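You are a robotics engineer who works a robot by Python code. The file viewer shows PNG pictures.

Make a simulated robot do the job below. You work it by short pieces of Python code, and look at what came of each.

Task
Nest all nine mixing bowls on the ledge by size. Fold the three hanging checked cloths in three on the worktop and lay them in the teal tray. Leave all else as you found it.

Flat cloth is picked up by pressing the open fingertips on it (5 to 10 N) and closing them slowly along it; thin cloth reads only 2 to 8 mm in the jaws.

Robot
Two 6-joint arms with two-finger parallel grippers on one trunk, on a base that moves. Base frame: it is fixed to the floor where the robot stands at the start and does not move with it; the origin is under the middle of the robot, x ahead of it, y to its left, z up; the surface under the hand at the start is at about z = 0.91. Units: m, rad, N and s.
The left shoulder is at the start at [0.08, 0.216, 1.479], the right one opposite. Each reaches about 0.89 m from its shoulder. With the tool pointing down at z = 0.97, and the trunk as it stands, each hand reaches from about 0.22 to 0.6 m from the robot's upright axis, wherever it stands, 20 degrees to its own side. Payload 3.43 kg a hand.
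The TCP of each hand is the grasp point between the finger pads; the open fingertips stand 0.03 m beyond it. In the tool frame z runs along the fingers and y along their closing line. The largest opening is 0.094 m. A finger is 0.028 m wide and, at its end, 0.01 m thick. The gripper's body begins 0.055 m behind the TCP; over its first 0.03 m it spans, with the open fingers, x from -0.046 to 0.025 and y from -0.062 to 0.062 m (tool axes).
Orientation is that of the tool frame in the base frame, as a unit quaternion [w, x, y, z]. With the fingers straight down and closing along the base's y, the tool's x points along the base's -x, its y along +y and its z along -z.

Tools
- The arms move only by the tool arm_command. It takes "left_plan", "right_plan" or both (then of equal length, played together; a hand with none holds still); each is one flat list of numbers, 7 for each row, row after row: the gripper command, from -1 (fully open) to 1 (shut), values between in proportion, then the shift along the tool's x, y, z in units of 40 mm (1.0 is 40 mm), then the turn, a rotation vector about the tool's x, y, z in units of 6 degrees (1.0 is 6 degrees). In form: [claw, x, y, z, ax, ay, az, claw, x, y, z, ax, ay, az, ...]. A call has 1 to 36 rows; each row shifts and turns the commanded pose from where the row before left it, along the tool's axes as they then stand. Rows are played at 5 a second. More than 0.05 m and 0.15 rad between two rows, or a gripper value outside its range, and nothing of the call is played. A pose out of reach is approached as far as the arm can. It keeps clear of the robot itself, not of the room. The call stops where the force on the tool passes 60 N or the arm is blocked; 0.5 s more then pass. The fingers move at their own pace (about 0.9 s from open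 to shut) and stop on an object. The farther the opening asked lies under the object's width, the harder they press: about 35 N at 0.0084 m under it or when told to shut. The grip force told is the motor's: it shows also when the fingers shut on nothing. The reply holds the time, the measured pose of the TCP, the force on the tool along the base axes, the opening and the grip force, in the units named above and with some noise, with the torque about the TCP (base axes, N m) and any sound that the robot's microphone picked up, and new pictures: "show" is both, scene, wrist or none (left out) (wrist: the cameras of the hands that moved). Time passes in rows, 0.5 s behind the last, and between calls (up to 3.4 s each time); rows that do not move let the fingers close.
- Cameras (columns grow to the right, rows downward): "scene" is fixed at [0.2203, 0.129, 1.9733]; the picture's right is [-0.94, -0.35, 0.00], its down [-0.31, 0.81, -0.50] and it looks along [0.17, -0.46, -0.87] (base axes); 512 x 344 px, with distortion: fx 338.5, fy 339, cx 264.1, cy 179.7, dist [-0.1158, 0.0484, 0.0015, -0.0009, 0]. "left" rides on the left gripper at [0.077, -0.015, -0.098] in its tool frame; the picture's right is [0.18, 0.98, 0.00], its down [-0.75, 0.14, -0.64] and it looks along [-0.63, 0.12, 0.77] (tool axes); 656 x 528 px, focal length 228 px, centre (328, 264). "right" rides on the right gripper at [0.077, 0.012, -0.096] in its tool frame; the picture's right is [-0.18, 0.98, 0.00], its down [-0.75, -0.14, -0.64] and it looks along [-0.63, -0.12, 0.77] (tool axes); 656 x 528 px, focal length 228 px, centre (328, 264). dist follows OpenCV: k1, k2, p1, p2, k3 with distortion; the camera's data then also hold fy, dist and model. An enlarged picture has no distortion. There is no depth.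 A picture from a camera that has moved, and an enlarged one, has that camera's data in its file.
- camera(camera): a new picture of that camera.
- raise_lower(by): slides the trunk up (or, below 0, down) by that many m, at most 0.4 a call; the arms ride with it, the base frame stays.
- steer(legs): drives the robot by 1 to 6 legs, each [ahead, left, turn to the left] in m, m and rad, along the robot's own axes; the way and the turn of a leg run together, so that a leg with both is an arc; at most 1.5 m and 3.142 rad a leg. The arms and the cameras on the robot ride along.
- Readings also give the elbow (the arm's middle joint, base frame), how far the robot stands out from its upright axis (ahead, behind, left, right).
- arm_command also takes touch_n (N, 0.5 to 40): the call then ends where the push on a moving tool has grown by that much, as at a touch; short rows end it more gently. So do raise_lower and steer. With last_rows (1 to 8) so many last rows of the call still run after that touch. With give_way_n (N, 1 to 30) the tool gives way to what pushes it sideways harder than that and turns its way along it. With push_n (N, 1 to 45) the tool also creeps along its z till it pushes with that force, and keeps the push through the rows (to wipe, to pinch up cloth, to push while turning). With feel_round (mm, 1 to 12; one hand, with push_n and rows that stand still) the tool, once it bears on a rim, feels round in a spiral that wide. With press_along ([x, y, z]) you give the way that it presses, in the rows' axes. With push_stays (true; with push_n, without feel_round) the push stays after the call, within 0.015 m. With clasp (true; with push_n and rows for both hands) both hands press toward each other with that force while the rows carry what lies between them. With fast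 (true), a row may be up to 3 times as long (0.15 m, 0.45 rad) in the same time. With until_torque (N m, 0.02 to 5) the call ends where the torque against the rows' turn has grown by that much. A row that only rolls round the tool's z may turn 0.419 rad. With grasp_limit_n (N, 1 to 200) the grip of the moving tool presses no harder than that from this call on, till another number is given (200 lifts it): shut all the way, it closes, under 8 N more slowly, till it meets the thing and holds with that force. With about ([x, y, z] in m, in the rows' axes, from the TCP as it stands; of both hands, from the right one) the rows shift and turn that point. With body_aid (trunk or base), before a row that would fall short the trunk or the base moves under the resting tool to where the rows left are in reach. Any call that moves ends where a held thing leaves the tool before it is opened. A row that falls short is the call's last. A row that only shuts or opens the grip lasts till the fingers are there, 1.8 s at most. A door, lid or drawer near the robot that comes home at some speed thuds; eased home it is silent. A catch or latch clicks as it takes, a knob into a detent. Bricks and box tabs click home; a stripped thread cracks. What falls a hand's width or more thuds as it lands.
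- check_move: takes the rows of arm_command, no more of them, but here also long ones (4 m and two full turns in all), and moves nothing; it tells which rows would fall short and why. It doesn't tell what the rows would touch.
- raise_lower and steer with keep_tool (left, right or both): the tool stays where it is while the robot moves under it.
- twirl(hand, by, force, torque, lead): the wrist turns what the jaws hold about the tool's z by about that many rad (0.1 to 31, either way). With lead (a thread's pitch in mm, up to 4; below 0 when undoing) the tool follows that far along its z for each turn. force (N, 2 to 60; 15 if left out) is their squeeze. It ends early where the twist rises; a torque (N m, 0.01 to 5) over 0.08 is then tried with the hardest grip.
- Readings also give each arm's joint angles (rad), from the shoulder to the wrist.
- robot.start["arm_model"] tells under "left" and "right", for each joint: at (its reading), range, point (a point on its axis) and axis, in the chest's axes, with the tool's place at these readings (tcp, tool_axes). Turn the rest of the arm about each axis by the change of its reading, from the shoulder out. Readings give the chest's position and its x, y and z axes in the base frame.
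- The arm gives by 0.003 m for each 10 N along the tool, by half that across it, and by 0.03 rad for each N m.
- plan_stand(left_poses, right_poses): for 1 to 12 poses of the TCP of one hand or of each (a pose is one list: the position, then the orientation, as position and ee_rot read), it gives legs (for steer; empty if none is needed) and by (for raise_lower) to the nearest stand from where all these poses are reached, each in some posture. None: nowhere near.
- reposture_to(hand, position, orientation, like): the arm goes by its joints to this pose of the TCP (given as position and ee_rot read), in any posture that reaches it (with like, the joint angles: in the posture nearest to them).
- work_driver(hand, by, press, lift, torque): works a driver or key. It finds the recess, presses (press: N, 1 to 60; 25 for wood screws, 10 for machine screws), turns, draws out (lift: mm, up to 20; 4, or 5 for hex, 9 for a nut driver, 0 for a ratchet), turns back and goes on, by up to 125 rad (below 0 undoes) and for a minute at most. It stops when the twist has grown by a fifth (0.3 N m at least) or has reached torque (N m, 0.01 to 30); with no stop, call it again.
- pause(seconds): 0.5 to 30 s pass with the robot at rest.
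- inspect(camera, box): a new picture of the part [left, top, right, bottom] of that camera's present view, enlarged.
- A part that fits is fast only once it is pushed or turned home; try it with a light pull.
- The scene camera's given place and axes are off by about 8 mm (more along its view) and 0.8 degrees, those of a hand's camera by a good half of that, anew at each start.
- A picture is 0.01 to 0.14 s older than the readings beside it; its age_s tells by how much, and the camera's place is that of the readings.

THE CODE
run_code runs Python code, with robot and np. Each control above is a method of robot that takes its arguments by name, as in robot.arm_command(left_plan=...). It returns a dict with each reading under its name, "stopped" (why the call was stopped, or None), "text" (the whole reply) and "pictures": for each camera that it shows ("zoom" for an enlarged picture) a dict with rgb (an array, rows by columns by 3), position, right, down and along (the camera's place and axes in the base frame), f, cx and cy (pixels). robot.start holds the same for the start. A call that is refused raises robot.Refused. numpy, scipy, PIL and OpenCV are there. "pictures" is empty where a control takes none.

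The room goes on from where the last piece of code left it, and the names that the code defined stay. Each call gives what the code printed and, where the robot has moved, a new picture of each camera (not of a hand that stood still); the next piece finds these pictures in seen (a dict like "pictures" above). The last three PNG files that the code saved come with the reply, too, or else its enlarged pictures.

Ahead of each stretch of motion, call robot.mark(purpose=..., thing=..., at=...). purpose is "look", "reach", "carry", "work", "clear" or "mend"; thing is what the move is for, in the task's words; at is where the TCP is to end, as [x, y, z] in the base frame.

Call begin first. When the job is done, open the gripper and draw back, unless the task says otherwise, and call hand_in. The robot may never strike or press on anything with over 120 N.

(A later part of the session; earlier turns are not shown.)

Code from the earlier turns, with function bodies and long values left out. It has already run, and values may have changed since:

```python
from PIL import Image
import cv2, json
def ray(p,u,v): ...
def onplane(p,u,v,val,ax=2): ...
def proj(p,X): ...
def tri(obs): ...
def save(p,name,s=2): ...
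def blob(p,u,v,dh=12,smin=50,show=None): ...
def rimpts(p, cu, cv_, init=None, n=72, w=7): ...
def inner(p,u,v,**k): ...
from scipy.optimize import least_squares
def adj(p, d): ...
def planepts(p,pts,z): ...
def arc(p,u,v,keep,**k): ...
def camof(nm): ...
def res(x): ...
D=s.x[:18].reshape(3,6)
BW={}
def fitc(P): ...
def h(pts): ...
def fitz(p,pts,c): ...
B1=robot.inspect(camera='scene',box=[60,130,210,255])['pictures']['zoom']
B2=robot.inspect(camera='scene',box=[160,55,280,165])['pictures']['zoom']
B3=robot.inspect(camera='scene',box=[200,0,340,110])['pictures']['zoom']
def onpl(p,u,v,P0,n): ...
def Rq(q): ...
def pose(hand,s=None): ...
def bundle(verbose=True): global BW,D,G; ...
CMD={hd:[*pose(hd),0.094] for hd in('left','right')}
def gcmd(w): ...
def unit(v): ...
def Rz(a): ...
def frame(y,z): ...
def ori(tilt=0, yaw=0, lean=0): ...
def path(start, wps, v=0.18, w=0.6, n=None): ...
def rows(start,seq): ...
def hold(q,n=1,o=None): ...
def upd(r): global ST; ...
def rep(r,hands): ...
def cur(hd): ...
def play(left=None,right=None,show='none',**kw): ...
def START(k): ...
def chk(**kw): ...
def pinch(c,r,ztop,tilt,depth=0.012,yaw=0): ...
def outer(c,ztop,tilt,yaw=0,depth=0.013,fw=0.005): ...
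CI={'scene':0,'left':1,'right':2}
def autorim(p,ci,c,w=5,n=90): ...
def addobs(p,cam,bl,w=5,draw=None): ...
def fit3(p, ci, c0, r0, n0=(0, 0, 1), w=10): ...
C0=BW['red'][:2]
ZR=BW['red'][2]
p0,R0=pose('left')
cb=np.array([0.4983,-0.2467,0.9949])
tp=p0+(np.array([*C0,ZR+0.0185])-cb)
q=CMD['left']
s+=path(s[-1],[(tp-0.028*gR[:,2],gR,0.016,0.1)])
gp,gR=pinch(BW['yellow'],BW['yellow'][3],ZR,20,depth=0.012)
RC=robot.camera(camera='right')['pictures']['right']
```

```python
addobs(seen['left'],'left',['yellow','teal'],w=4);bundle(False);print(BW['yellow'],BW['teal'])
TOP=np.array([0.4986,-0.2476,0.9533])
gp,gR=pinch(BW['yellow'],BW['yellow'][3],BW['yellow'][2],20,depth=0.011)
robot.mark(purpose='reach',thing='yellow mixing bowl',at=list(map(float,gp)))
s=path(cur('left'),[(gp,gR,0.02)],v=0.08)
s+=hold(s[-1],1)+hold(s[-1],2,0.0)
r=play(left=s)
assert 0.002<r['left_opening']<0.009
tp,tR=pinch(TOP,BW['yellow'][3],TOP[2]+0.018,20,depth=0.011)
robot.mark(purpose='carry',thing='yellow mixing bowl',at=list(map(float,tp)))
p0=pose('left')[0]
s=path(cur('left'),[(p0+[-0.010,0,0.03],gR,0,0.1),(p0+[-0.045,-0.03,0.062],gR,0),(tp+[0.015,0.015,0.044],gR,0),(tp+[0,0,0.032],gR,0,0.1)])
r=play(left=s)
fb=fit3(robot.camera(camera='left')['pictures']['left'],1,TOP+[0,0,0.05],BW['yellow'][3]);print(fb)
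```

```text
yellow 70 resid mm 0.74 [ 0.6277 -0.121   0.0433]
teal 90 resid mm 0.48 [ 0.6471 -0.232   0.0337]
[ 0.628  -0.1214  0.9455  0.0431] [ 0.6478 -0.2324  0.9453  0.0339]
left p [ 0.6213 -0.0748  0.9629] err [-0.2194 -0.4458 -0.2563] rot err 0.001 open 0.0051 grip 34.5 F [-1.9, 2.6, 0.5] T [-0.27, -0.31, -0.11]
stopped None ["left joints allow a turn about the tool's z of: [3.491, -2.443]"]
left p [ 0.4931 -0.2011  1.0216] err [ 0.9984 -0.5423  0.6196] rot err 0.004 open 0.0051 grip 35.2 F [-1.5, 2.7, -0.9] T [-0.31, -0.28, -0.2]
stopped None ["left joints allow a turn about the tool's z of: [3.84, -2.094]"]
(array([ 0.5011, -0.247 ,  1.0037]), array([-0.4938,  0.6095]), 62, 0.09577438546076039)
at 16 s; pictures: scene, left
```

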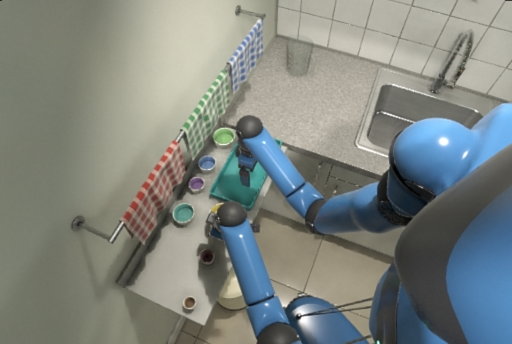

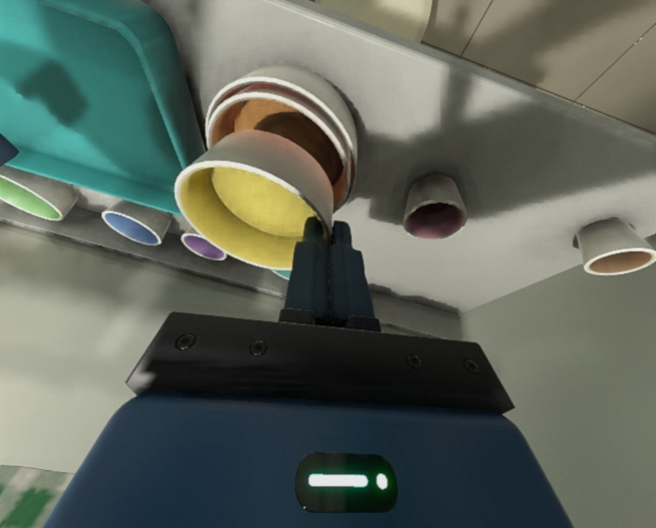

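```python
p0,R0=pose('left')
tp=p0+(TOP+[0,0,0.0178]-fb[0])
robot.mark(purpose='carry',thing='yellow mixing bowl',at=list(map(float,tp)))
s=path(cur('left'),[(p0+np.r_[(tp-p0)[:2],-0.01],gR,0),(tp,gR,0)],v=0.05)
r=play(left=s+hold(s[-1],1))
robot.mark(purpose='clear',thing='yellow mixing bowl',at=list(map(float,tp+[0,0,0.03])))
q=CMD['left']
s=hold(q,1,0.009)+hold(q,2,0.014)
s+=path(s[-1],[(tp-0.028*gR[:,2],gR,0.016,0.1)])
r=play(left=s)
gp,gR=outer(BW['green'],BW['green'][2],30)
robot.mark(purpose='reach',thing='green mixing bowl',at=list(map(float,gp)))
sr=path(cur('right'),[(gp+[-0.012,0,0.035],gR,0.094)])
sl=path(cur('left'),[([0.49,-0.02,1.025],ori(15),0.07)],n=len(sr))
r=play(left=sl,right=sr)
print(fit3(robot.camera(camera='left')['pictures']['left'],1,TOP+[0,0,0.008],BW['yellow'][3],w=6))
```

```text
left p [ 0.4909 -0.2015  0.9888] err [ 0.2671  0.2164 -0.2266] rot err 0.004 open 0.0051 grip 34.9 F [0.7, 1.0, -0.4] T [-0.13, -0.09, -0.1]
stopped None ["left joints allow a turn about the tool's z of: [3.84, -2.094]"]
left p [ 0.4805 -0.1981  1.0152] err [-0.5563 -0.0454  0.118 ] rot err 0.009 open 0.0182 grip 0.0 F [-1.0, 2.3, 0.0] T [-0.37, -0.18, -0.21]
stopped None ["left joints allow a turn about the tool's z of: [3.84, -2.094]"]
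left p [ 0.49   -0.02    1.0238] err [ 0.  -0.  -1.2] rot err 0.010 open 0.0702 grip 0.1 F [0.5, 2.4, 0.2] T [-0.27, -0.04, -0.12]
right p [ 0.6292 -0.5791  1.0015] err [ 0.1235 -0.0072  1.244 ] rot err 0.004 open 0.0941 grip 0.0 F [1.2, -2.3, -1.2] T [0.24, 0.17, 0.17]
stopped None ["left joints allow a turn about the tool's z of: [3.491, -2.443]", "right joints allow a turn about the tool's z of: [3.665, -2.094]"]
(array([ 0.4889, -0.2368,  0.9708]), array([ 1.0059, -0.588 ]), 28, 0.10639989368300616)
at 22 s; pictures: scene, right, left
```

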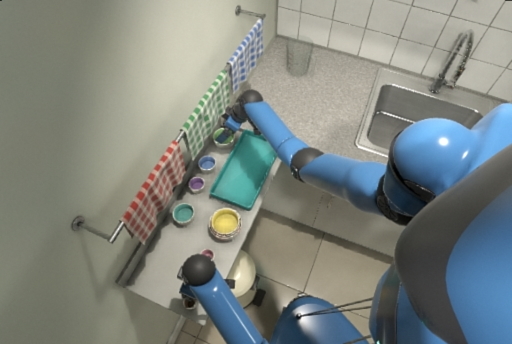

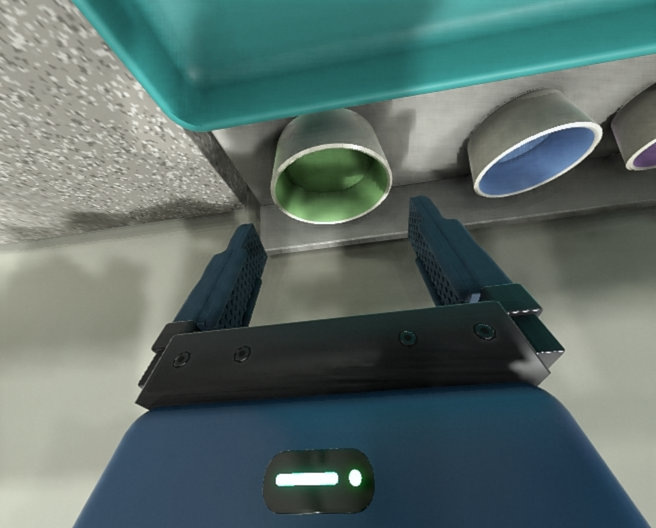

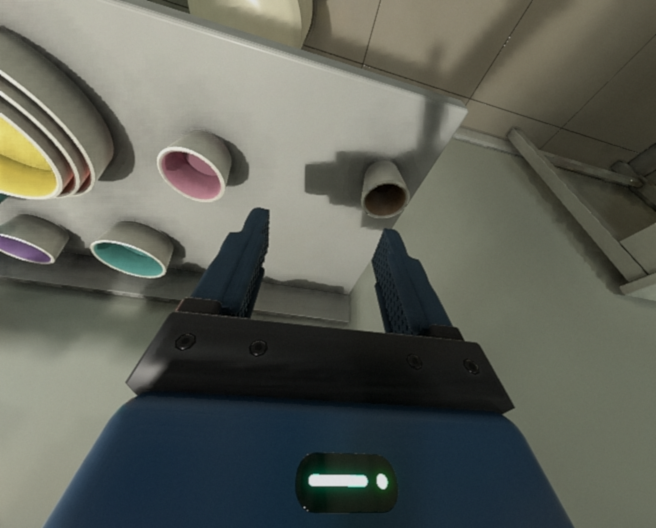

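```python
addobs(seen['right'],'right',['green','blue'],w=4)
addobs(seen['left'],'left',['pink','teal','purple'],w=4)
bundle()
def stack_top(b,z0,name=None):
    Z=robot.inspect(camera='scene',box=[185,190,270,247])['pictures']['zoom']
    Lp=robot.camera(camera='left')['pictures']['left']
    c=np.array([*TOP[:2],z0,BW[b][3]]);ob=[]
    for ci,p in((0,Z),(1,Lp)):
        q=autorim(p,ci,c,5 if ci==0 else 4)
        if len(q)>8: ob.append((adj(p,D[ci]),q))
    def f(x):
        r=[]
        for p,q in ob:
            P,t=planepts(p,q,x[2]);r+=list((np.linalg.norm(P[:,:2]-x[:2],axis=1)-c[3])*1000/0.4)
        return np.r_[r,(x[2]-z0)/0.002]
    s=least_squares(f,c[:3],loss='cauchy')
    if name: save(Z,name,1.5)
    return s.x,[len(q) for p,q in ob]
print(stack_top('yellow',0.9613,'st1.png'))
```

```text
green 54 resid mm 1.95 [ 0.6467 -0.5769  0.0381]
blue 84 resid mm 1.36 [ 0.6558 -0.4448  0.0292]
pink 81 resid mm 0.53 [ 0.5095 -0.1242  0.0206]
teal 90 resid mm 0.66 [ 0.6482 -0.2328  0.0335]
purple 56 resid mm 0.56 [ 0.656  -0.351   0.0237]
[[-0.0038 -0.0089 -0.008   0.0123  0.006   0.0082]
 [ 0.0012 -0.0053 -0.001  -0.003   0.0059  0.0064]
 [-0.0014 -0.0004  0.0009 -0.0136  0.0089 -0.0059]] 
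 [[ 0.0137  0.0479  0.0295]
 [ 0.0246  0.0216 -0.0641]
 [ 0.0247  0.0393 -0.0642]] rms 0.3190852002408466
red [ 0.4988 -0.2483  0.9452  0.0519] [0.0005 0.0003 0.0005]
orange [0.6388 0.0028 0.9456 0.0475] [0.0005 0.0003 0.0006]
yellow [ 0.6275 -0.1214  0.9456  0.043 ] [0.0005 0.0002 0.0005]
green [ 0.6471 -0.5773  0.9456  0.0382] [0.0006 0.0004 0.0005]
teal [ 0.647  -0.2322  0.9454  0.0337] [0.0005 0.0004 0.0005]
blue [ 0.6561 -0.4444  0.9454  0.0292] [0.0005 0.0003 0.0005]
purple [ 0.6541 -0.3509  0.9456  0.0245] [0.0006 0.0004 0.0005]
pink [ 0.5087 -0.1238  0.9453  0.0205] [0.0005 0.0003 0.0005]
brown [0.4973 0.0264 0.9458 0.0159] [0.0005 0.0002 0.0005]
(array([ 0.4957, -0.2464,  0.9637]), [78, 33])
at 22 s; pictures: st1.png
```

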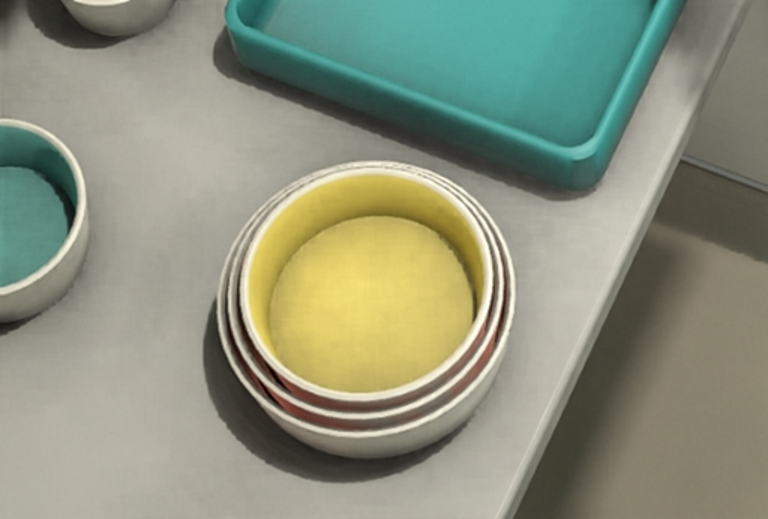

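```python
TOP=np.array([0.4965,-0.2468,0.9628])
def grab(hd,b,tilt,yaw=0,depth=0.012):
    gp,gR=outer(BW[b],BW[b][2],tilt,yaw,depth=depth)
    robot.mark(purpose='reach',thing=b+' mixing bowl',at=list(map(float,gp)))
    dia=2*(BW[b][3]+0.003)
    s=path(cur(hd),[(gp+[0,0,0.016],gR,min(0.094,dia+0.016)),(gp,gR,min(0.094,dia+0.014),0.06)],v=0.09)
    s+=hold(s[-1],1)+hold(s[-1],1,dia-0.003)+hold(s[-1],2,max(0,dia-0.014))
    r=play(**{hd:s})
    assert abs(r[hd+'_opening']-dia)<0.006 and r[hd+'_finger_force']>10
    return pose(hd)[0]-BW[b][:3],gR
def carry(hd,b,off,gR,via):
    tp=TOP+off+[0,0,0.0135]
    robot.mark(purpose='carry',thing=b+' mixing bowl',at=list(map(float,tp)))
    s=path(cur(hd),via(pose(hd)[0],tp)+[(tp+[0,0,0.035],gR,None,0.1)])
    r=play(**{hd:s})
    fb=fit3(robot.camera(camera=hd)['pictures'][hd],CI[hd],pose(hd)[0]-off,BW[b][3],w=6);print(fb,'expected',pose(hd)[0]-off,'TOP',TOP)
    return fb
off,gR=grab('right','green',30)
fb=carry('right','green',off,gR,lambda p0,tp:[(p0+[-0.003,0,0.022],gR,None,0.1),(p0+[-0.03,0.01,0.05],gR,None),(np.r_[0.53,-0.42,tp[2]+0.04],gR,None),(tp+[0.005,-0.05,0.042],gR,None)])
```

```text
right p [ 0.6391 -0.5772  0.9654] err [ 0.3318  0.0889 -0.9608] rot err 0.007 open 0.0818 grip 34.8 F [2.2, -0.8, -1.2] T [0.12, 0.13, 0.08]
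stopped None ["right joints allow a turn about the tool's z of: [3.84, -2.094]"]
right p [ 0.4893 -0.2456  1.0302] err [ 0.7769  1.1111 -0.87  ] rot err 0.006 open 0.0818 grip 34.4 F [0.8, -1.7, -0.2] T [0.33, 0.16, 0.12]
stopped None ["right joints allow a turn about the tool's z of: [2.967, -2.793]"]
(array([ 0.4974, -0.2459,  1.0105]), array([-0.023 ,  0.1805]), 48, 0.10855133826813064) expected [ 0.4973 -0.2457  1.0104] TOP [ 0.4965 -0.2468  0.9628]
at 28 s; pictures: scene, right
```

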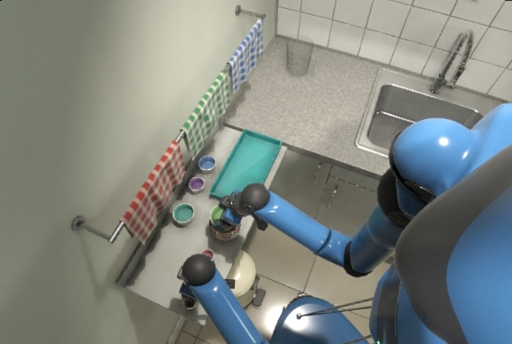

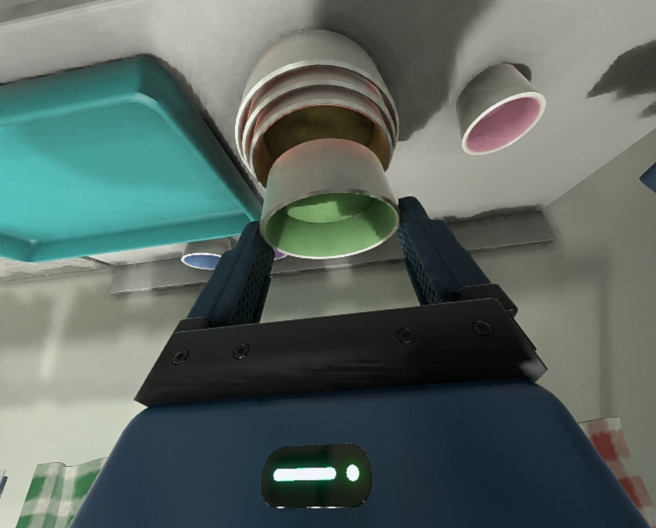

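```python
RG=seen['right'];rg=adj(RG,D[2]);b1,b2,b3=adj(B1,D[0]),adj(B2,D[0]),adj(B3,D[0])
print('red near corner',tri([(rg,619,418),(b1,*h([572,625]))]))
print('green far corner',tri([(rg,36,464),(b2,*h([575,318]))]))
def seat(hd,b,fb,gR,gap=0.0142):
    global TOP
    p0=pose(hd)[0];tp=p0+(TOP+[0,0,gap]-fb[0]);dia=2*(BW[b][3]+0.003)
    robot.mark(purpose='carry',thing=b+' mixing bowl',at=list(map(float,tp)))
    s=path(cur(hd),[(p0+np.r_[(tp-p0)[:2],-0.01],gR,None),(tp,gR,None)],v=0.055)
    r=play(**{hd:s+hold(s[-1],1)})
    robot.mark(purpose='clear',thing=b+' mixing bowl',at=list(map(float,tp+[0,0,0.025])))
    q=CMD[hd]
    s=hold(q,1,dia+0.003)+hold(q,2,min(0.094,dia+0.012))
    s+=path(s[-1],[(tp+[0,0,0.024],gR,min(0.094,dia+0.014),0.1)])
    r=play(**{hd:s})
    TOP=TOP+[0,0,0.0085]
seat('right','green',fb,gR)
gp,gR=outer(BW['teal'],BW['teal'][2],25)
robot.mark(purpose='reach',thing='teal mixing bowl',at=list(map(float,gp)))
r=play(right=path(cur('right'),[([0.57,-0.238,1.024],ori(27),0.09),(gp+[-0.006,0,0.032],gR,0.09)]))
```

```text
red near corner (array([ 0.6202, -0.0431,  1.1493]), [0.000425759131632205, 0.00042575913163222406])
green far corner (array([ 0.5974, -0.5615,  1.157 ]), [1.7837151851040892e-05, 1.783715185103849e-05])
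right p [ 0.4877 -0.2469  0.997 ] err [-0.7133 -0.4141  0.2705] rot err 0.005 open 0.0818 grip 34.5 F [1.7, -3.1, -0.8] T [0.49, 0.25, 0.42]
stopped None ["right joints allow a turn about the tool's z of: [2.967, -2.793]"]
right p [ 0.4891 -0.2457  1.0214] err [0.6867 0.7859 0.6705] rot err 0.009 open 0.0941 grip 0.0 F [1.1, -1.8, -2.0] T [0.27, 0.03, 0.13]
stopped None ["right joints allow a turn about the tool's z of: [2.967, -2.793]"]
right p [ 0.6354 -0.2322  0.997 ] err [-0.198   0.0218 -0.2667] rot err 0.006 open 0.0902 grip 0.1 F [1.3, -1.9, -0.5] T [0.16, 0.24, 0.2]
stopped None ["right joints allow a turn about the tool's z of: [2.967, -2.967]"]
at 33 s; pictures: scene, right
```

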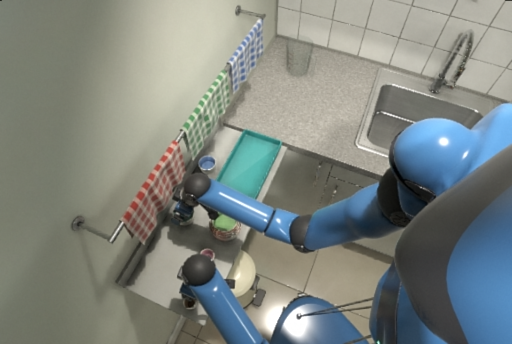

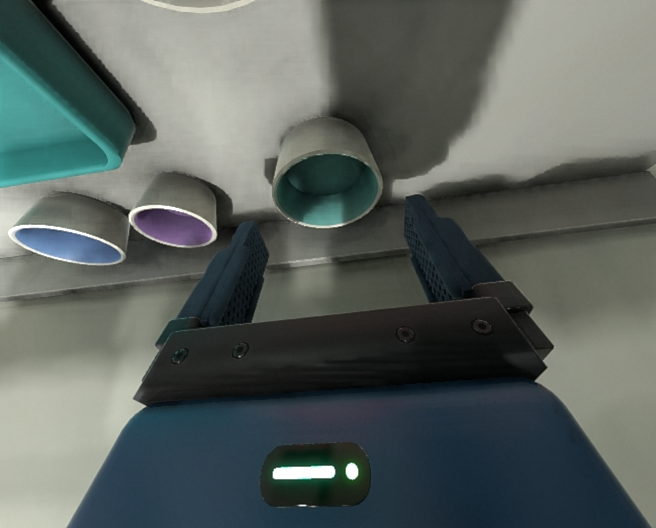

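```python
addobs(seen['right'],'right',['teal','blue','purple'],w=4);bundle(False);print(BW['teal'],BW['blue'],BW['purple'])
t,n=stack_top('green',TOP[2],'st2.png');print(t,n,TOP)
assert np.linalg.norm(t-TOP)<0.005
TOP=np.r_[(TOP[:2]+t[:2])/2,(TOP[2]+t[2])/2]
off,gR=grab('right','teal',25)
fb=carry('right','teal',off,gR,lambda p0,tp:[(p0+[-0.004,0,0.025],gR,None,0.1),(np.r_[p0[0]-0.04,p0[1]-0.003,tp[2]+0.036],gR,None),(tp+[0.04,0.003,0.041],gR,None)])
```

```text
teal 23 resid mm 1.09 [ 0.6456 -0.2337  0.0342]
blue 90 resid mm 0.54 [ 0.6557 -0.4441  0.0291]
purple 90 resid mm 0.67 [ 0.6533 -0.3508  0.0248]
[ 0.647  -0.2324  0.9452  0.0337] [ 0.6561 -0.4445  0.9453  0.0292] [ 0.6537 -0.3509  0.9456  0.0246]
[ 0.4957 -0.2449  0.9733] [22, 15] [ 0.4965 -0.2468  0.9713]
right p [ 0.6418 -0.2329  0.9665] err [ 0.2917 -0.5174  0.387 ] rot err 0.002 open 0.0726 grip 34.3 F [1.7, -2.1, 0.0] T [0.3, 0.26, 0.19]
stopped None ["right joints allow a turn about the tool's z of: [2.967, -2.967]"]
right p [ 0.4903 -0.2464  1.0413] err [-0.6453 -0.0242 -0.7958] rot err 0.004 open 0.0726 grip 34.2 F [1.4, -1.5, -1.1] T [0.2, 0.25, 0.03]
stopped None ["right joints allow a turn about the tool's z of: [2.967, -2.793]"]
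(array([ 0.4941, -0.2461,  1.0211]), array([0.2389, 0.5957]), 31, 0.0992122571347523) expected [ 0.4955 -0.2459  1.02  ] TOP [ 0.4961 -0.2459  0.9723]
at 37 s; pictures: scene, right, st2.png
```

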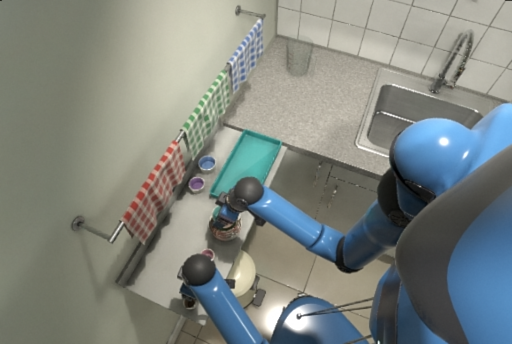

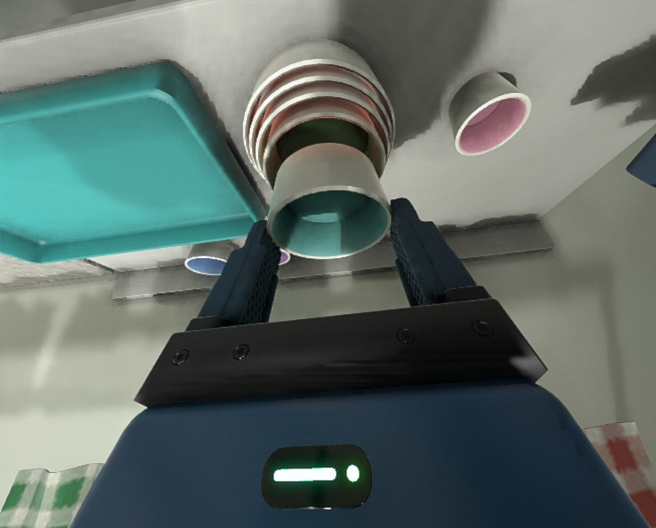

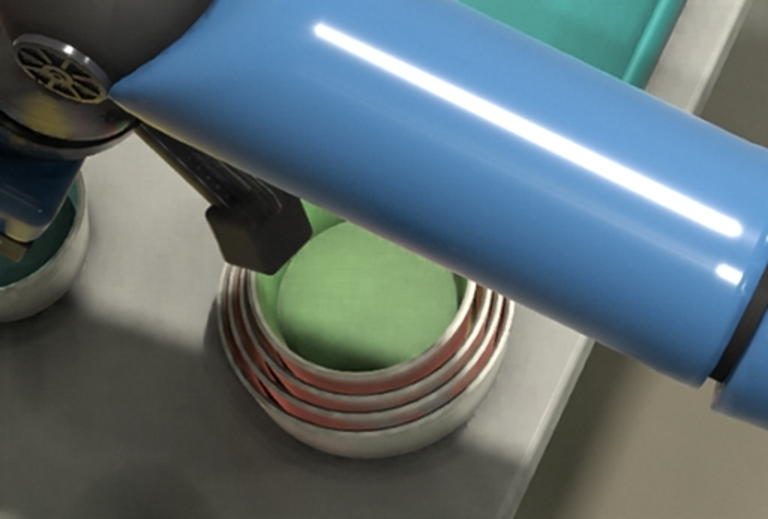

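```python
fb=((fb[0]+pose('right')[0]-off)/2,)
seat('right','teal',fb,gR,gap=0.0135)
gp,gR=outer(BW['blue'],BW['blue'][2],30)
robot.mark(purpose='reach',thing='blue mixing bowl',at=list(map(float,gp)))
r=play(right=path(cur('right'),[([0.56,-0.345,1.028],ori(28),0.082),(gp+[-0.006,0,0.032],gR,0.082)]))
t,n=stack_top('teal',TOP[2],'st3.png');print(t,n,TOP)
assert np.linalg.norm(t-TOP)<0.005
TOP=(TOP+t)/2
off,gR=grab('right','blue',30)
fb=carry('right','blue',off,gR,lambda p0,tp:[(p0+[-0.003,0,0.022],gR,None,0.1),(p0+[-0.03,0.015,0.06],gR,None),(tp+[0.04,-0.075,0.042],gR,None)])
```

```text
right p [ 0.4921 -0.2457  1.0069] err [0.4577 0.5683 0.3585] rot err 0.006 open 0.0726 grip 34.8 F [2.1, -2.1, -2.0] T [0.21, 0.19, 0.19]
stopped None ["right joints allow a turn about the tool's z of: [2.967, -2.793]"]
right p [ 0.4914 -0.2461  1.0299] err [-0.2423  0.1683 -0.6415] rot err 0.011 open 0.0898 grip 0.0 F [1.4, -2.2, -0.9] T [0.27, 0.11, 0.11]
stopped None ["right joints allow a turn about the tool's z of: [2.967, -2.793]"]
right p [ 0.6413 -0.4446  0.9965] err [-0.4585 -0.0762 -0.5153] rot err 0.008 open 0.0819 grip 0.1 F [0.7, -1.4, -1.4] T [0.14, 0.09, 0.15]
stopped None ["right joints allow a turn about the tool's z of: [3.491, -2.443]"]
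[ 0.4959 -0.2458  0.9814] [90, 17] [ 0.4961 -0.2459  0.9808]
right p [ 0.6481 -0.4442  0.9657] err [ 0.3415  0.3238 -0.3153] rot err 0.005 open 0.063 grip 34.0 F [1.9, -1.3, 2.6] T [0.27, 0.28, 0.15]
stopped None ["right joints allow a turn about the tool's z of: [3.491, -2.443]"]
right p [ 0.4881 -0.2459  1.0506] err [ 0.0798 -0.3989  0.598 ] rot err 0.004 open 0.063 grip 34.4 F [1.8, -2.7, -0.4] T [0.32, 0.19, 0.27]
stopped None ["right joints allow a turn about the tool's z of: [2.967, -2.793]"]
Traceback (most recent call last):
  File "code24", line 11, in <module>
    fb=carry('right','blue',off,gR,lambda p0,tp:[(p0+[-0.003,0,0.022],gR,None,0.1),(p0+[-0.03,0.015,0.06],gR,None),(tp+[0.04,-0.075,0.042],gR,None)])
  File "code21", line 17, in carry
    fb=fit3(robot.camera(camera=hd)['pictures'][hd],CI[hd],pose(hd)[0]-off,BW[b][3],w=6);print(fb,'expected',pose(hd)[0]-off,'TOP',TOP)
  File "code16", line 17, in fit3
    s=least_squares(f,[*c[:3],0,0],loss='cauchy');c[:3]=s.x[:3]
  File "code16", line 15, in f
    n=unit([x[3],x[4],1]);t=((x[:3]-pa['position'])@n)/(Dr@n)
                                                        ~~^~
ValueError: matmul: Input operand 1 has a mismatch in its core dimension 0, with gufunc signature (n?,k),(k,m?)->(n?,m?) (size 3 is different from 0)
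at 48 s; pictures: scene, right, st3.png
```

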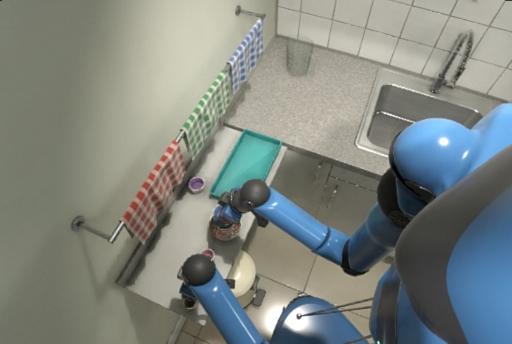

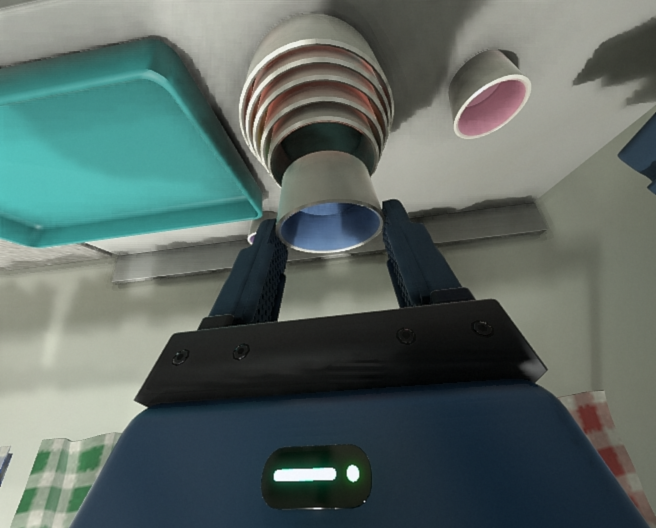

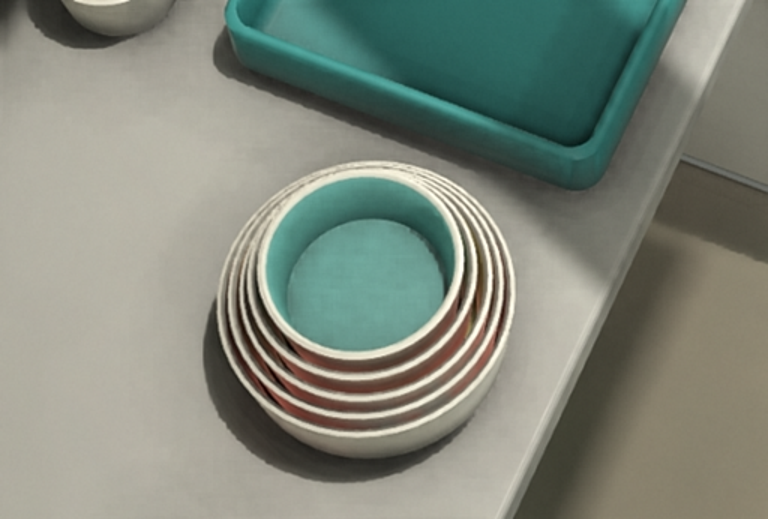

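```python
def circ(c,r,n=40):
    t=np.linspace(0,2*np.pi,n,endpoint=False);return np.array(c[:3])+r*np.stack([np.cos(t),np.sin(t),0*t],1)
def overlay(p,ci,sets,name,s=2):
    im=cv2.resize(p['rgb'].astype(np.uint8),None,fx=s,fy=s,interpolation=cv2.INTER_CUBIC);pa=adj(p,D[ci])
    for X,col in sets:
        for u,v in proj(pa,X):
            if abs(u)<5000 and abs(v)<5000: cv2.circle(im,(int((u+.5)*s),int((v+.5)*s)),2,col,-1)
    Image.fromarray(im).save(name)
Zr=robot.inspect(camera='right',box=[220,90,430,270])['pictures']['zoom']
overlay(Zr,2,[(circ(pose('right')[0]-off,BW['blue'][3]),(255,0,0)),(circ(TOP,BW['teal'][3]),(0,255,0))],'ov1.png',1.5)
```

```text
at 48 s; pictures: ov1.png
```

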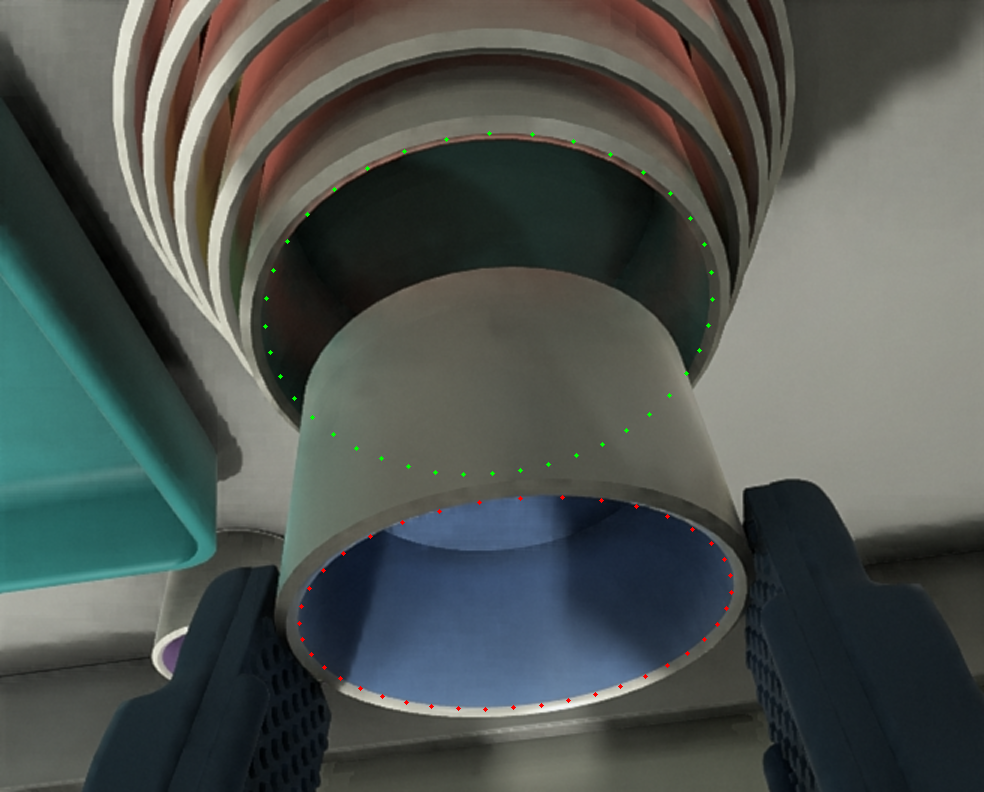

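```python
def carry(hd,b,off,gR,via):
    tp=TOP+off+[0,0,0.0135]
    robot.mark(purpose='carry',thing=b+' mixing bowl',at=list(map(float,tp)))
    s=path(cur(hd),via(pose(hd)[0],tp)+[(tp+[0,0,0.035],gR,None,0.1)])
    r=play(**{hd:s})
    Zr=robot.inspect(camera=hd,box=[220,90,430,270])['pictures']['zoom']
    overlay(Zr,CI[hd],[(circ(pose(hd)[0]-off,BW[b][3]),(255,0,0)),(circ(TOP,BW[b][3]+0.0045),(0,255,0))],'ov_%s.png'%b,1.2)
    return (pose(hd)[0]-off,)
seat('right','blue',(pose('right')[0]-off,),gR,gap=0.0138)
gp,gR=outer(BW['purple'],BW['purple'][2],30)
robot.mark(purpose='reach',thing='purple mixing bowl',at=list(map(float,gp)))
r=play(right=path(cur('right'),[([0.57,-0.31,1.036],gR,0.074),(gp+[-0.006,0,0.032],gR,0.074)]))
t,n=stack_top('blue',TOP[2],'st4.png');print(t,n,TOP)
assert np.linalg.norm(t-TOP)<0.005
if sum(n)>50: TOP=(TOP+t)/2
off,gR=grab('right','purple',30)
fb=carry('right','purple',off,gR,lambda p0,tp:[(p0+[-0.003,0,0.022],gR,None,0.1),(p0+[-0.03,0.008,0.07],gR,None),(tp+[0.055,-0.04,0.042],gR,None)])
```

```text
right p [ 0.4881 -0.2452  1.015 ] err [ 0.0798  0.3011 -0.302 ] rot err 0.005 open 0.063 grip 34.8 F [2.0, -1.5, -0.6] T [0.09, 0.15, 0.2]
stopped None ["right joints allow a turn about the tool's z of: [2.967, -2.793]"]
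right p [ 0.4881 -0.2461  1.0396] err [ 0.0798 -0.5989  0.298 ] rot err 0.010 open 0.0781 grip 0.0 F [1.4, -1.8, 0.4] T [0.26, 0.18, 0.16]
stopped None ["right joints allow a turn about the tool's z of: [2.967, -2.793]"]
right p [ 0.6395 -0.3513  0.9986] err [ 0.1189 -0.3914  1.2909] rot err 0.005 open 0.0741 grip 0.1 F [0.0, -1.8, 1.1] T [0.19, 0.08, 0.05]
stopped None ["right joints allow a turn about the tool's z of: [3.316, -2.618]"]
[ 0.4927 -0.241   1.0008] [89] [ 0.496  -0.2458  0.9896]
Traceback (most recent call last):
  File "code26", line 15, in <module>
    assert np.linalg.norm(t-TOP)<0.005
           ^^^^^^^^^^^^^^^^^^^^^^^^^^^
AssertionError
at 53 s; pictures: scene, right, st4.png
```

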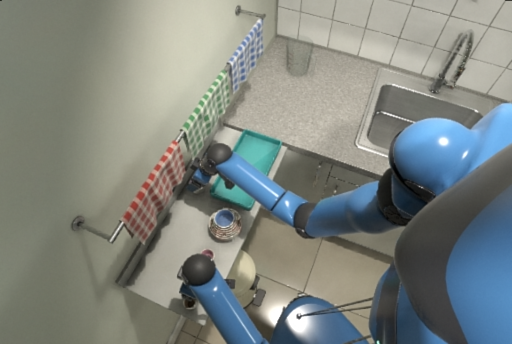

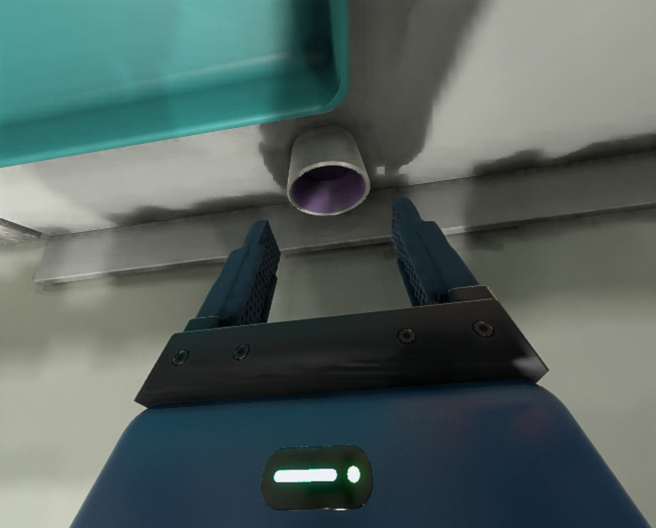

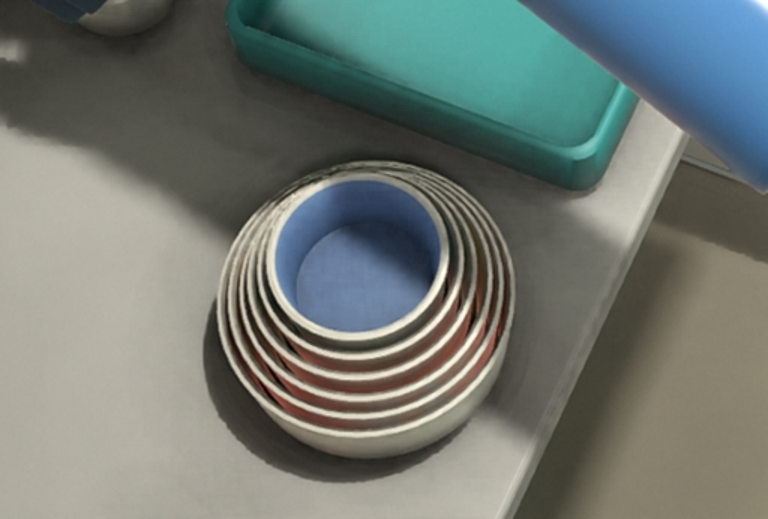

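```python
def top_xy(b,z0):
    Z=robot.inspect(camera='scene',box=[185,190,270,247])['pictures']['zoom']
    q=autorim(Z,0,np.array([*TOP[:2],z0,BW[b][3]]),6)
    return np.array(fitc(planepts(adj(Z,D[0]),q,z0)[0])),len(q),Z
print(top_xy('blue',TOP[2])[:2],TOP)
Zl=robot.inspect(camera='left',box=[0,60,200,260])['pictures']['zoom']
overlay(Zl,1,[(circ(TOP,BW['blue'][3]),(255,0,0))],'ov2.png',1.2)
```

```text
(array([ 0.4958, -0.2452,  0.0295]), 87) [ 0.496  -0.2458  0.9896]
at 53 s; pictures: ov2.png
```

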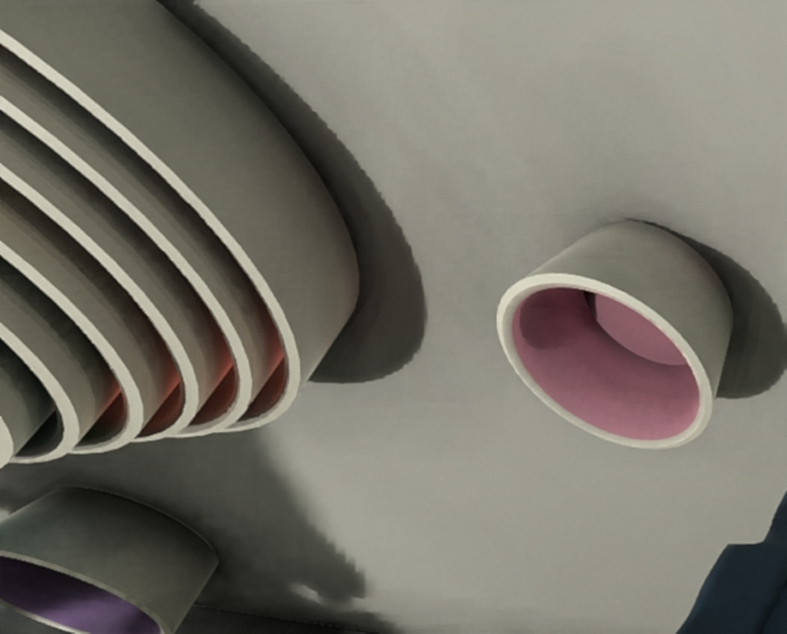

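```python
TOP[:2]=[0.4959,-0.2455]
off,gR=grab('right','purple',30)
fb=carry('right','purple',off,gR,lambda p0,tp:[(p0+[-0.003,0,0.022],gR,None,0.1),(p0+[-0.03,0.008,0.07],gR,None),(tp+[0.055,-0.04,0.042],gR,None)])
```

```text
right p [ 0.646  -0.3503  0.9659] err [ 0.6189  0.6086 -0.4091] rot err 0.004 open 0.0542 grip 35.1 F [0.9, -0.7, -0.5] T [0.04, 0.17, -0.03]
stopped None ["right joints allow a turn about the tool's z of: [3.316, -2.618]"]
right p [ 0.4873 -0.246   1.0584] err [-0.9103 -1.1086 -0.0082] rot err 0.004 open 0.0542 grip 34.9 F [0.8, -1.1, 0.0] T [-0.04, 0.2, 0.05]
stopped None ["right joints allow a turn about the tool's z of: [2.967, -2.793]"]
at 58 s; pictures: scene, right, ov_purple.png
```

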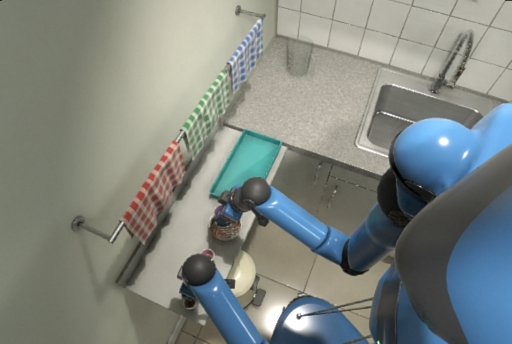

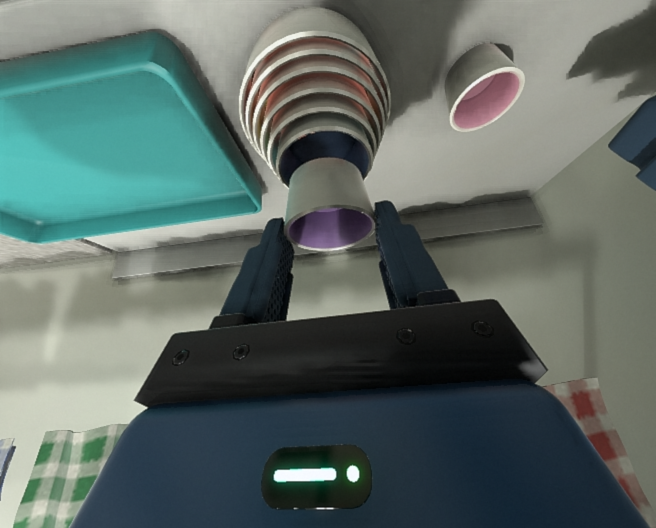

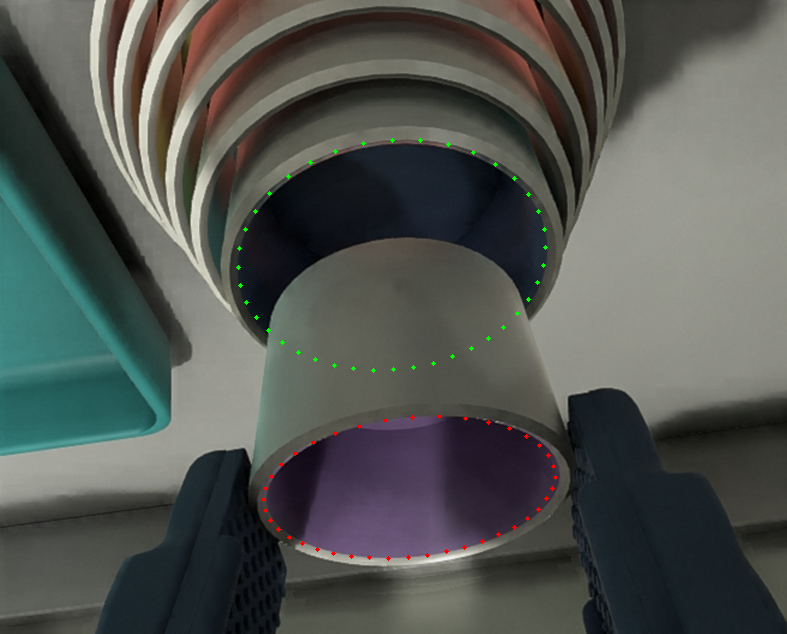

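```python
seat('right','purple',fb,gR,gap=0.0138)
gp,gL=outer(BW['pink'],BW['pink'][2],15)
robot.mark(purpose='reach',thing='pink mixing bowl',at=list(map(float,gp)))
sr=path(cur('right'),[([0.475,-0.36,1.075],ori(38),0.06),([0.46,-0.46,1.085],ori(45),0.05)])
sl=hold(cur('left'),2)+path(cur('left'),[(gp+[-0.003,0.012,0.042],gL,0.066),(gp+[0,0,0.03],gL,0.066,0.08)],n=len(sr)-2)
r=play(left=sl,right=sr)
t,n,Z=top_xy('purple',TOP[2]);print(t,n,TOP);save(Z,'st5.png',1.5)
assert np.linalg.norm(t[:2]-TOP[:2])<0.004
TOP[:2]=(TOP[:2]+t[:2])/2
off,gL=grab('left','pink',15,depth=0.011)
fb=carry('left','pink',off,gL,lambda p0,tp:[(p0+[0,0,0.04],gL,None,0.14),(np.r_[p0[0]-0.003,p0[1]-0.03,tp[2]+0.032],gL,None),(tp+[0.003,0.04,0.041],gL,None)])
```

```text
right p [ 0.488  -0.2446  1.0239] err [-0.2103  0.2914  0.1918] rot err 0.003 open 0.0542 grip 34.9 F [1.5, -2.9, 0.2] T [0.21, 0.28, 0.12]
stopped None ["right joints allow a turn about the tool's z of: [2.967, -2.793]"]
right p [ 0.4881 -0.2449  1.0479] err [-0.1103 -0.0086  0.1918] rot err 0.006 open 0.0694 grip 0.0 F [1.4, -3.1, -0.4] T [0.35, 0.15, 0.22]
stopped None ["right joints allow a turn about the tool's z of: [2.967, -2.793]"]
left p [ 0.5082 -0.1241  0.9943] err [-0.66   -0.284  -0.3703] rot err 0.007 open 0.0662 grip 0.0 F [-1.1, 1.5, 0.0] T [-0.14, -0.19, -0.08]
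right p [ 0.4613 -0.4601  1.0855] err [ 1.3 -0.1  0.5] rot err 0.006 open 0.0546 grip 0.1 F [1.4, -1.5, -1.0] T [0.11, 0.0, -0.07]
stopped None ["left joints allow a turn about the tool's z of: [3.665, -2.269]", "right joints allow a turn about the tool's z of: [3.665, -2.269]"]
[ 0.4965 -0.2444  0.025 ] 50 [ 0.4959 -0.2455  0.9981]
left p [ 0.5089 -0.1234  0.9667] err [0.04   0.416  0.0297] rot err 0.005 open 0.0454 grip 34.5 F [-1.2, 0.7, 1.7] T [-0.11, -0.33, 0.03]
stopped None ["left joints allow a turn about the tool's z of: [3.665, -2.269]"]
left p [ 0.497  -0.2447  1.0689] err [ 0.4796 -0.162   0.8121] rot err 0.004 open 0.0454 grip 34.1 F [1.8, 2.3, -0.3] T [-0.32, 0.12, -0.07]
stopped None ["left joints allow a turn about the tool's z of: [3.84, -2.094]"]
at 67 s; pictures: scene, right, left, st5.png, ov_pink.png
```

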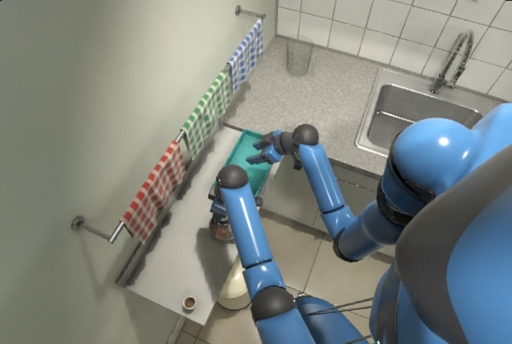

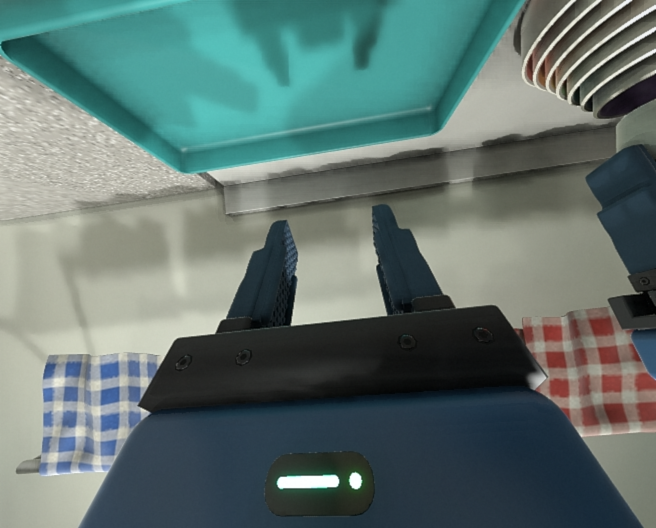

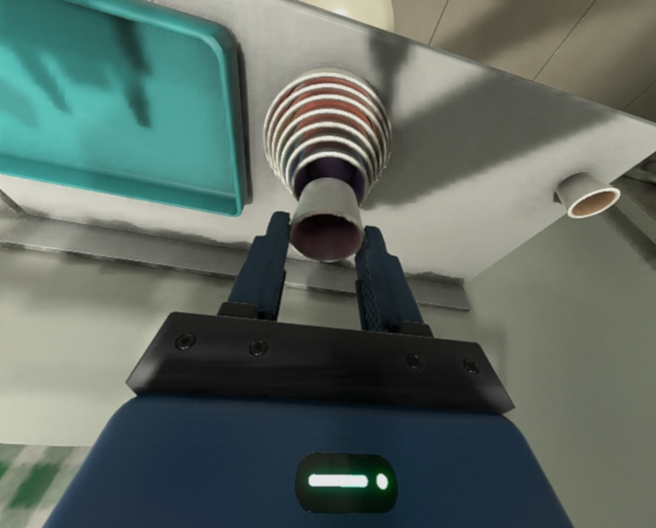

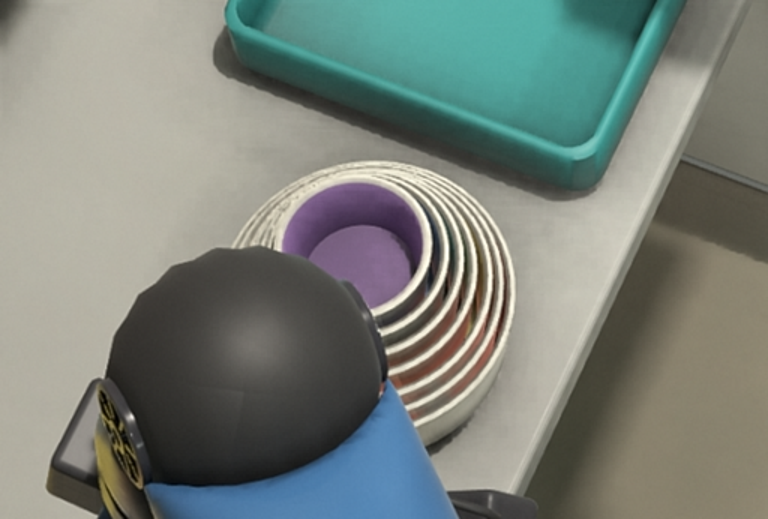

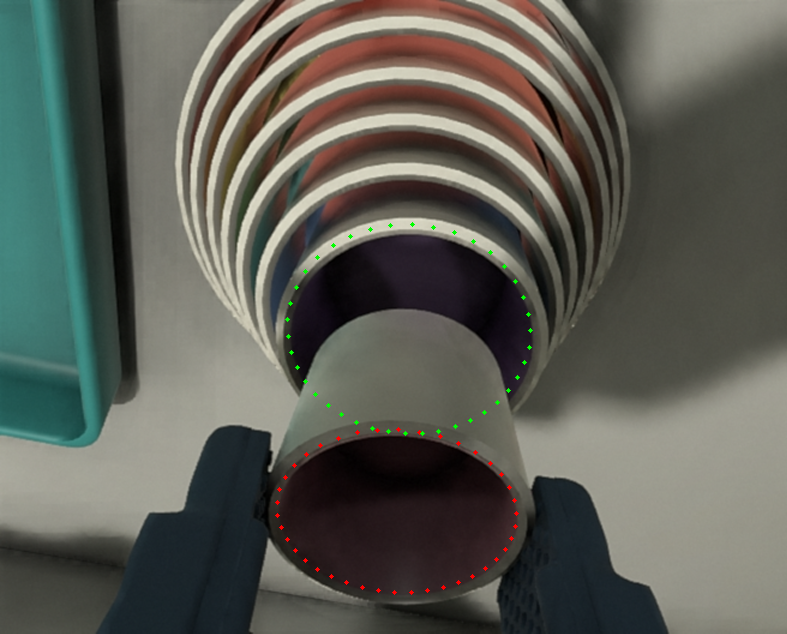

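```python
TOP[2]+=0.0013
seat('left','pink',fb,gL,gap=0.0128)
gp,gL=outer(BW['brown'],BW['brown'][2],15)
robot.mark(purpose='reach',thing='brown mixing bowl',at=list(map(float,gp)))
r=play(left=path(cur('left'),[([0.497,-0.13,1.055],gL,0.058),(gp+[0,-0.012,0.042],gL,0.058),(gp+[0,0,0.028],gL,0.058,0.08)]))
t,n,Z=top_xy('pink',TOP[2]);print(t,n,TOP);save(Z,'st6.png',1.5)
assert np.linalg.norm(t[:2]-TOP[:2])<0.004
TOP[:2]=(TOP[:2]+t[:2])/2
off,gL=grab('left','brown',15,depth=0.011)
fb=carry('left','brown',off,gL,lambda p0,tp:[(p0+[0,-0.003,0.03],gL,None,0.14),(np.r_[p0[0],-0.10,tp[2]+0.03],gL,None),(tp+[0,0.045,0.041],gL,None)])
```

```text
left p [ 0.4967 -0.2444  1.0333] err [ 0.1796  0.138  -0.3879] rot err 0.004 open 0.0454 grip 34.7 F [-0.8, 1.2, -1.3] T [-0.14, -0.2, -0.04]
stopped None ["left joints allow a turn about the tool's z of: [3.84, -2.094]"]
left p [ 0.4959 -0.2444  1.0579] err [-0.6204  0.138   0.2121] rot err 0.005 open 0.0635 grip 0.1 F [-1.4, 1.2, 0.7] T [-0.14, -0.24, -0.11]
stopped None ["left joints allow a turn about the tool's z of: [3.84, -2.094]"]
left p [0.498  0.0264 0.9938] err [0.5516 0.0336 0.6324] rot err 0.006 open 0.0586 grip 0.1 F [-1.2, 1.8, -0.4] T [-0.23, -0.4, -0.06]
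stopped None ["left joints allow a turn about the tool's z of: [3.316, -2.443]"]
[ 0.4955 -0.2449  0.0205] 73 [ 0.4962 -0.245   1.0079]
left p [0.4979 0.0264 0.9672] err [0.4516 0.0336 0.0324] rot err 0.005 open 0.0365 grip 34.1 F [0.2, 3.2, 0.3] T [-0.45, -0.1, -0.14]
stopped None ["left joints allow a turn about the tool's z of: [3.316, -2.443]"]
left p [ 0.4954 -0.2454  1.0779] err [-1.1656 -0.5233  0.0093] rot err 0.006 open 0.0365 grip 34.2 F [0.7, 1.5, 1.7] T [-0.22, 0.11, -0.17]
stopped None ["left joints allow a turn about the tool's z of: [3.84, -2.094]"]
at 78 s; pictures: scene, left, st6.png, ov_brown.png
```

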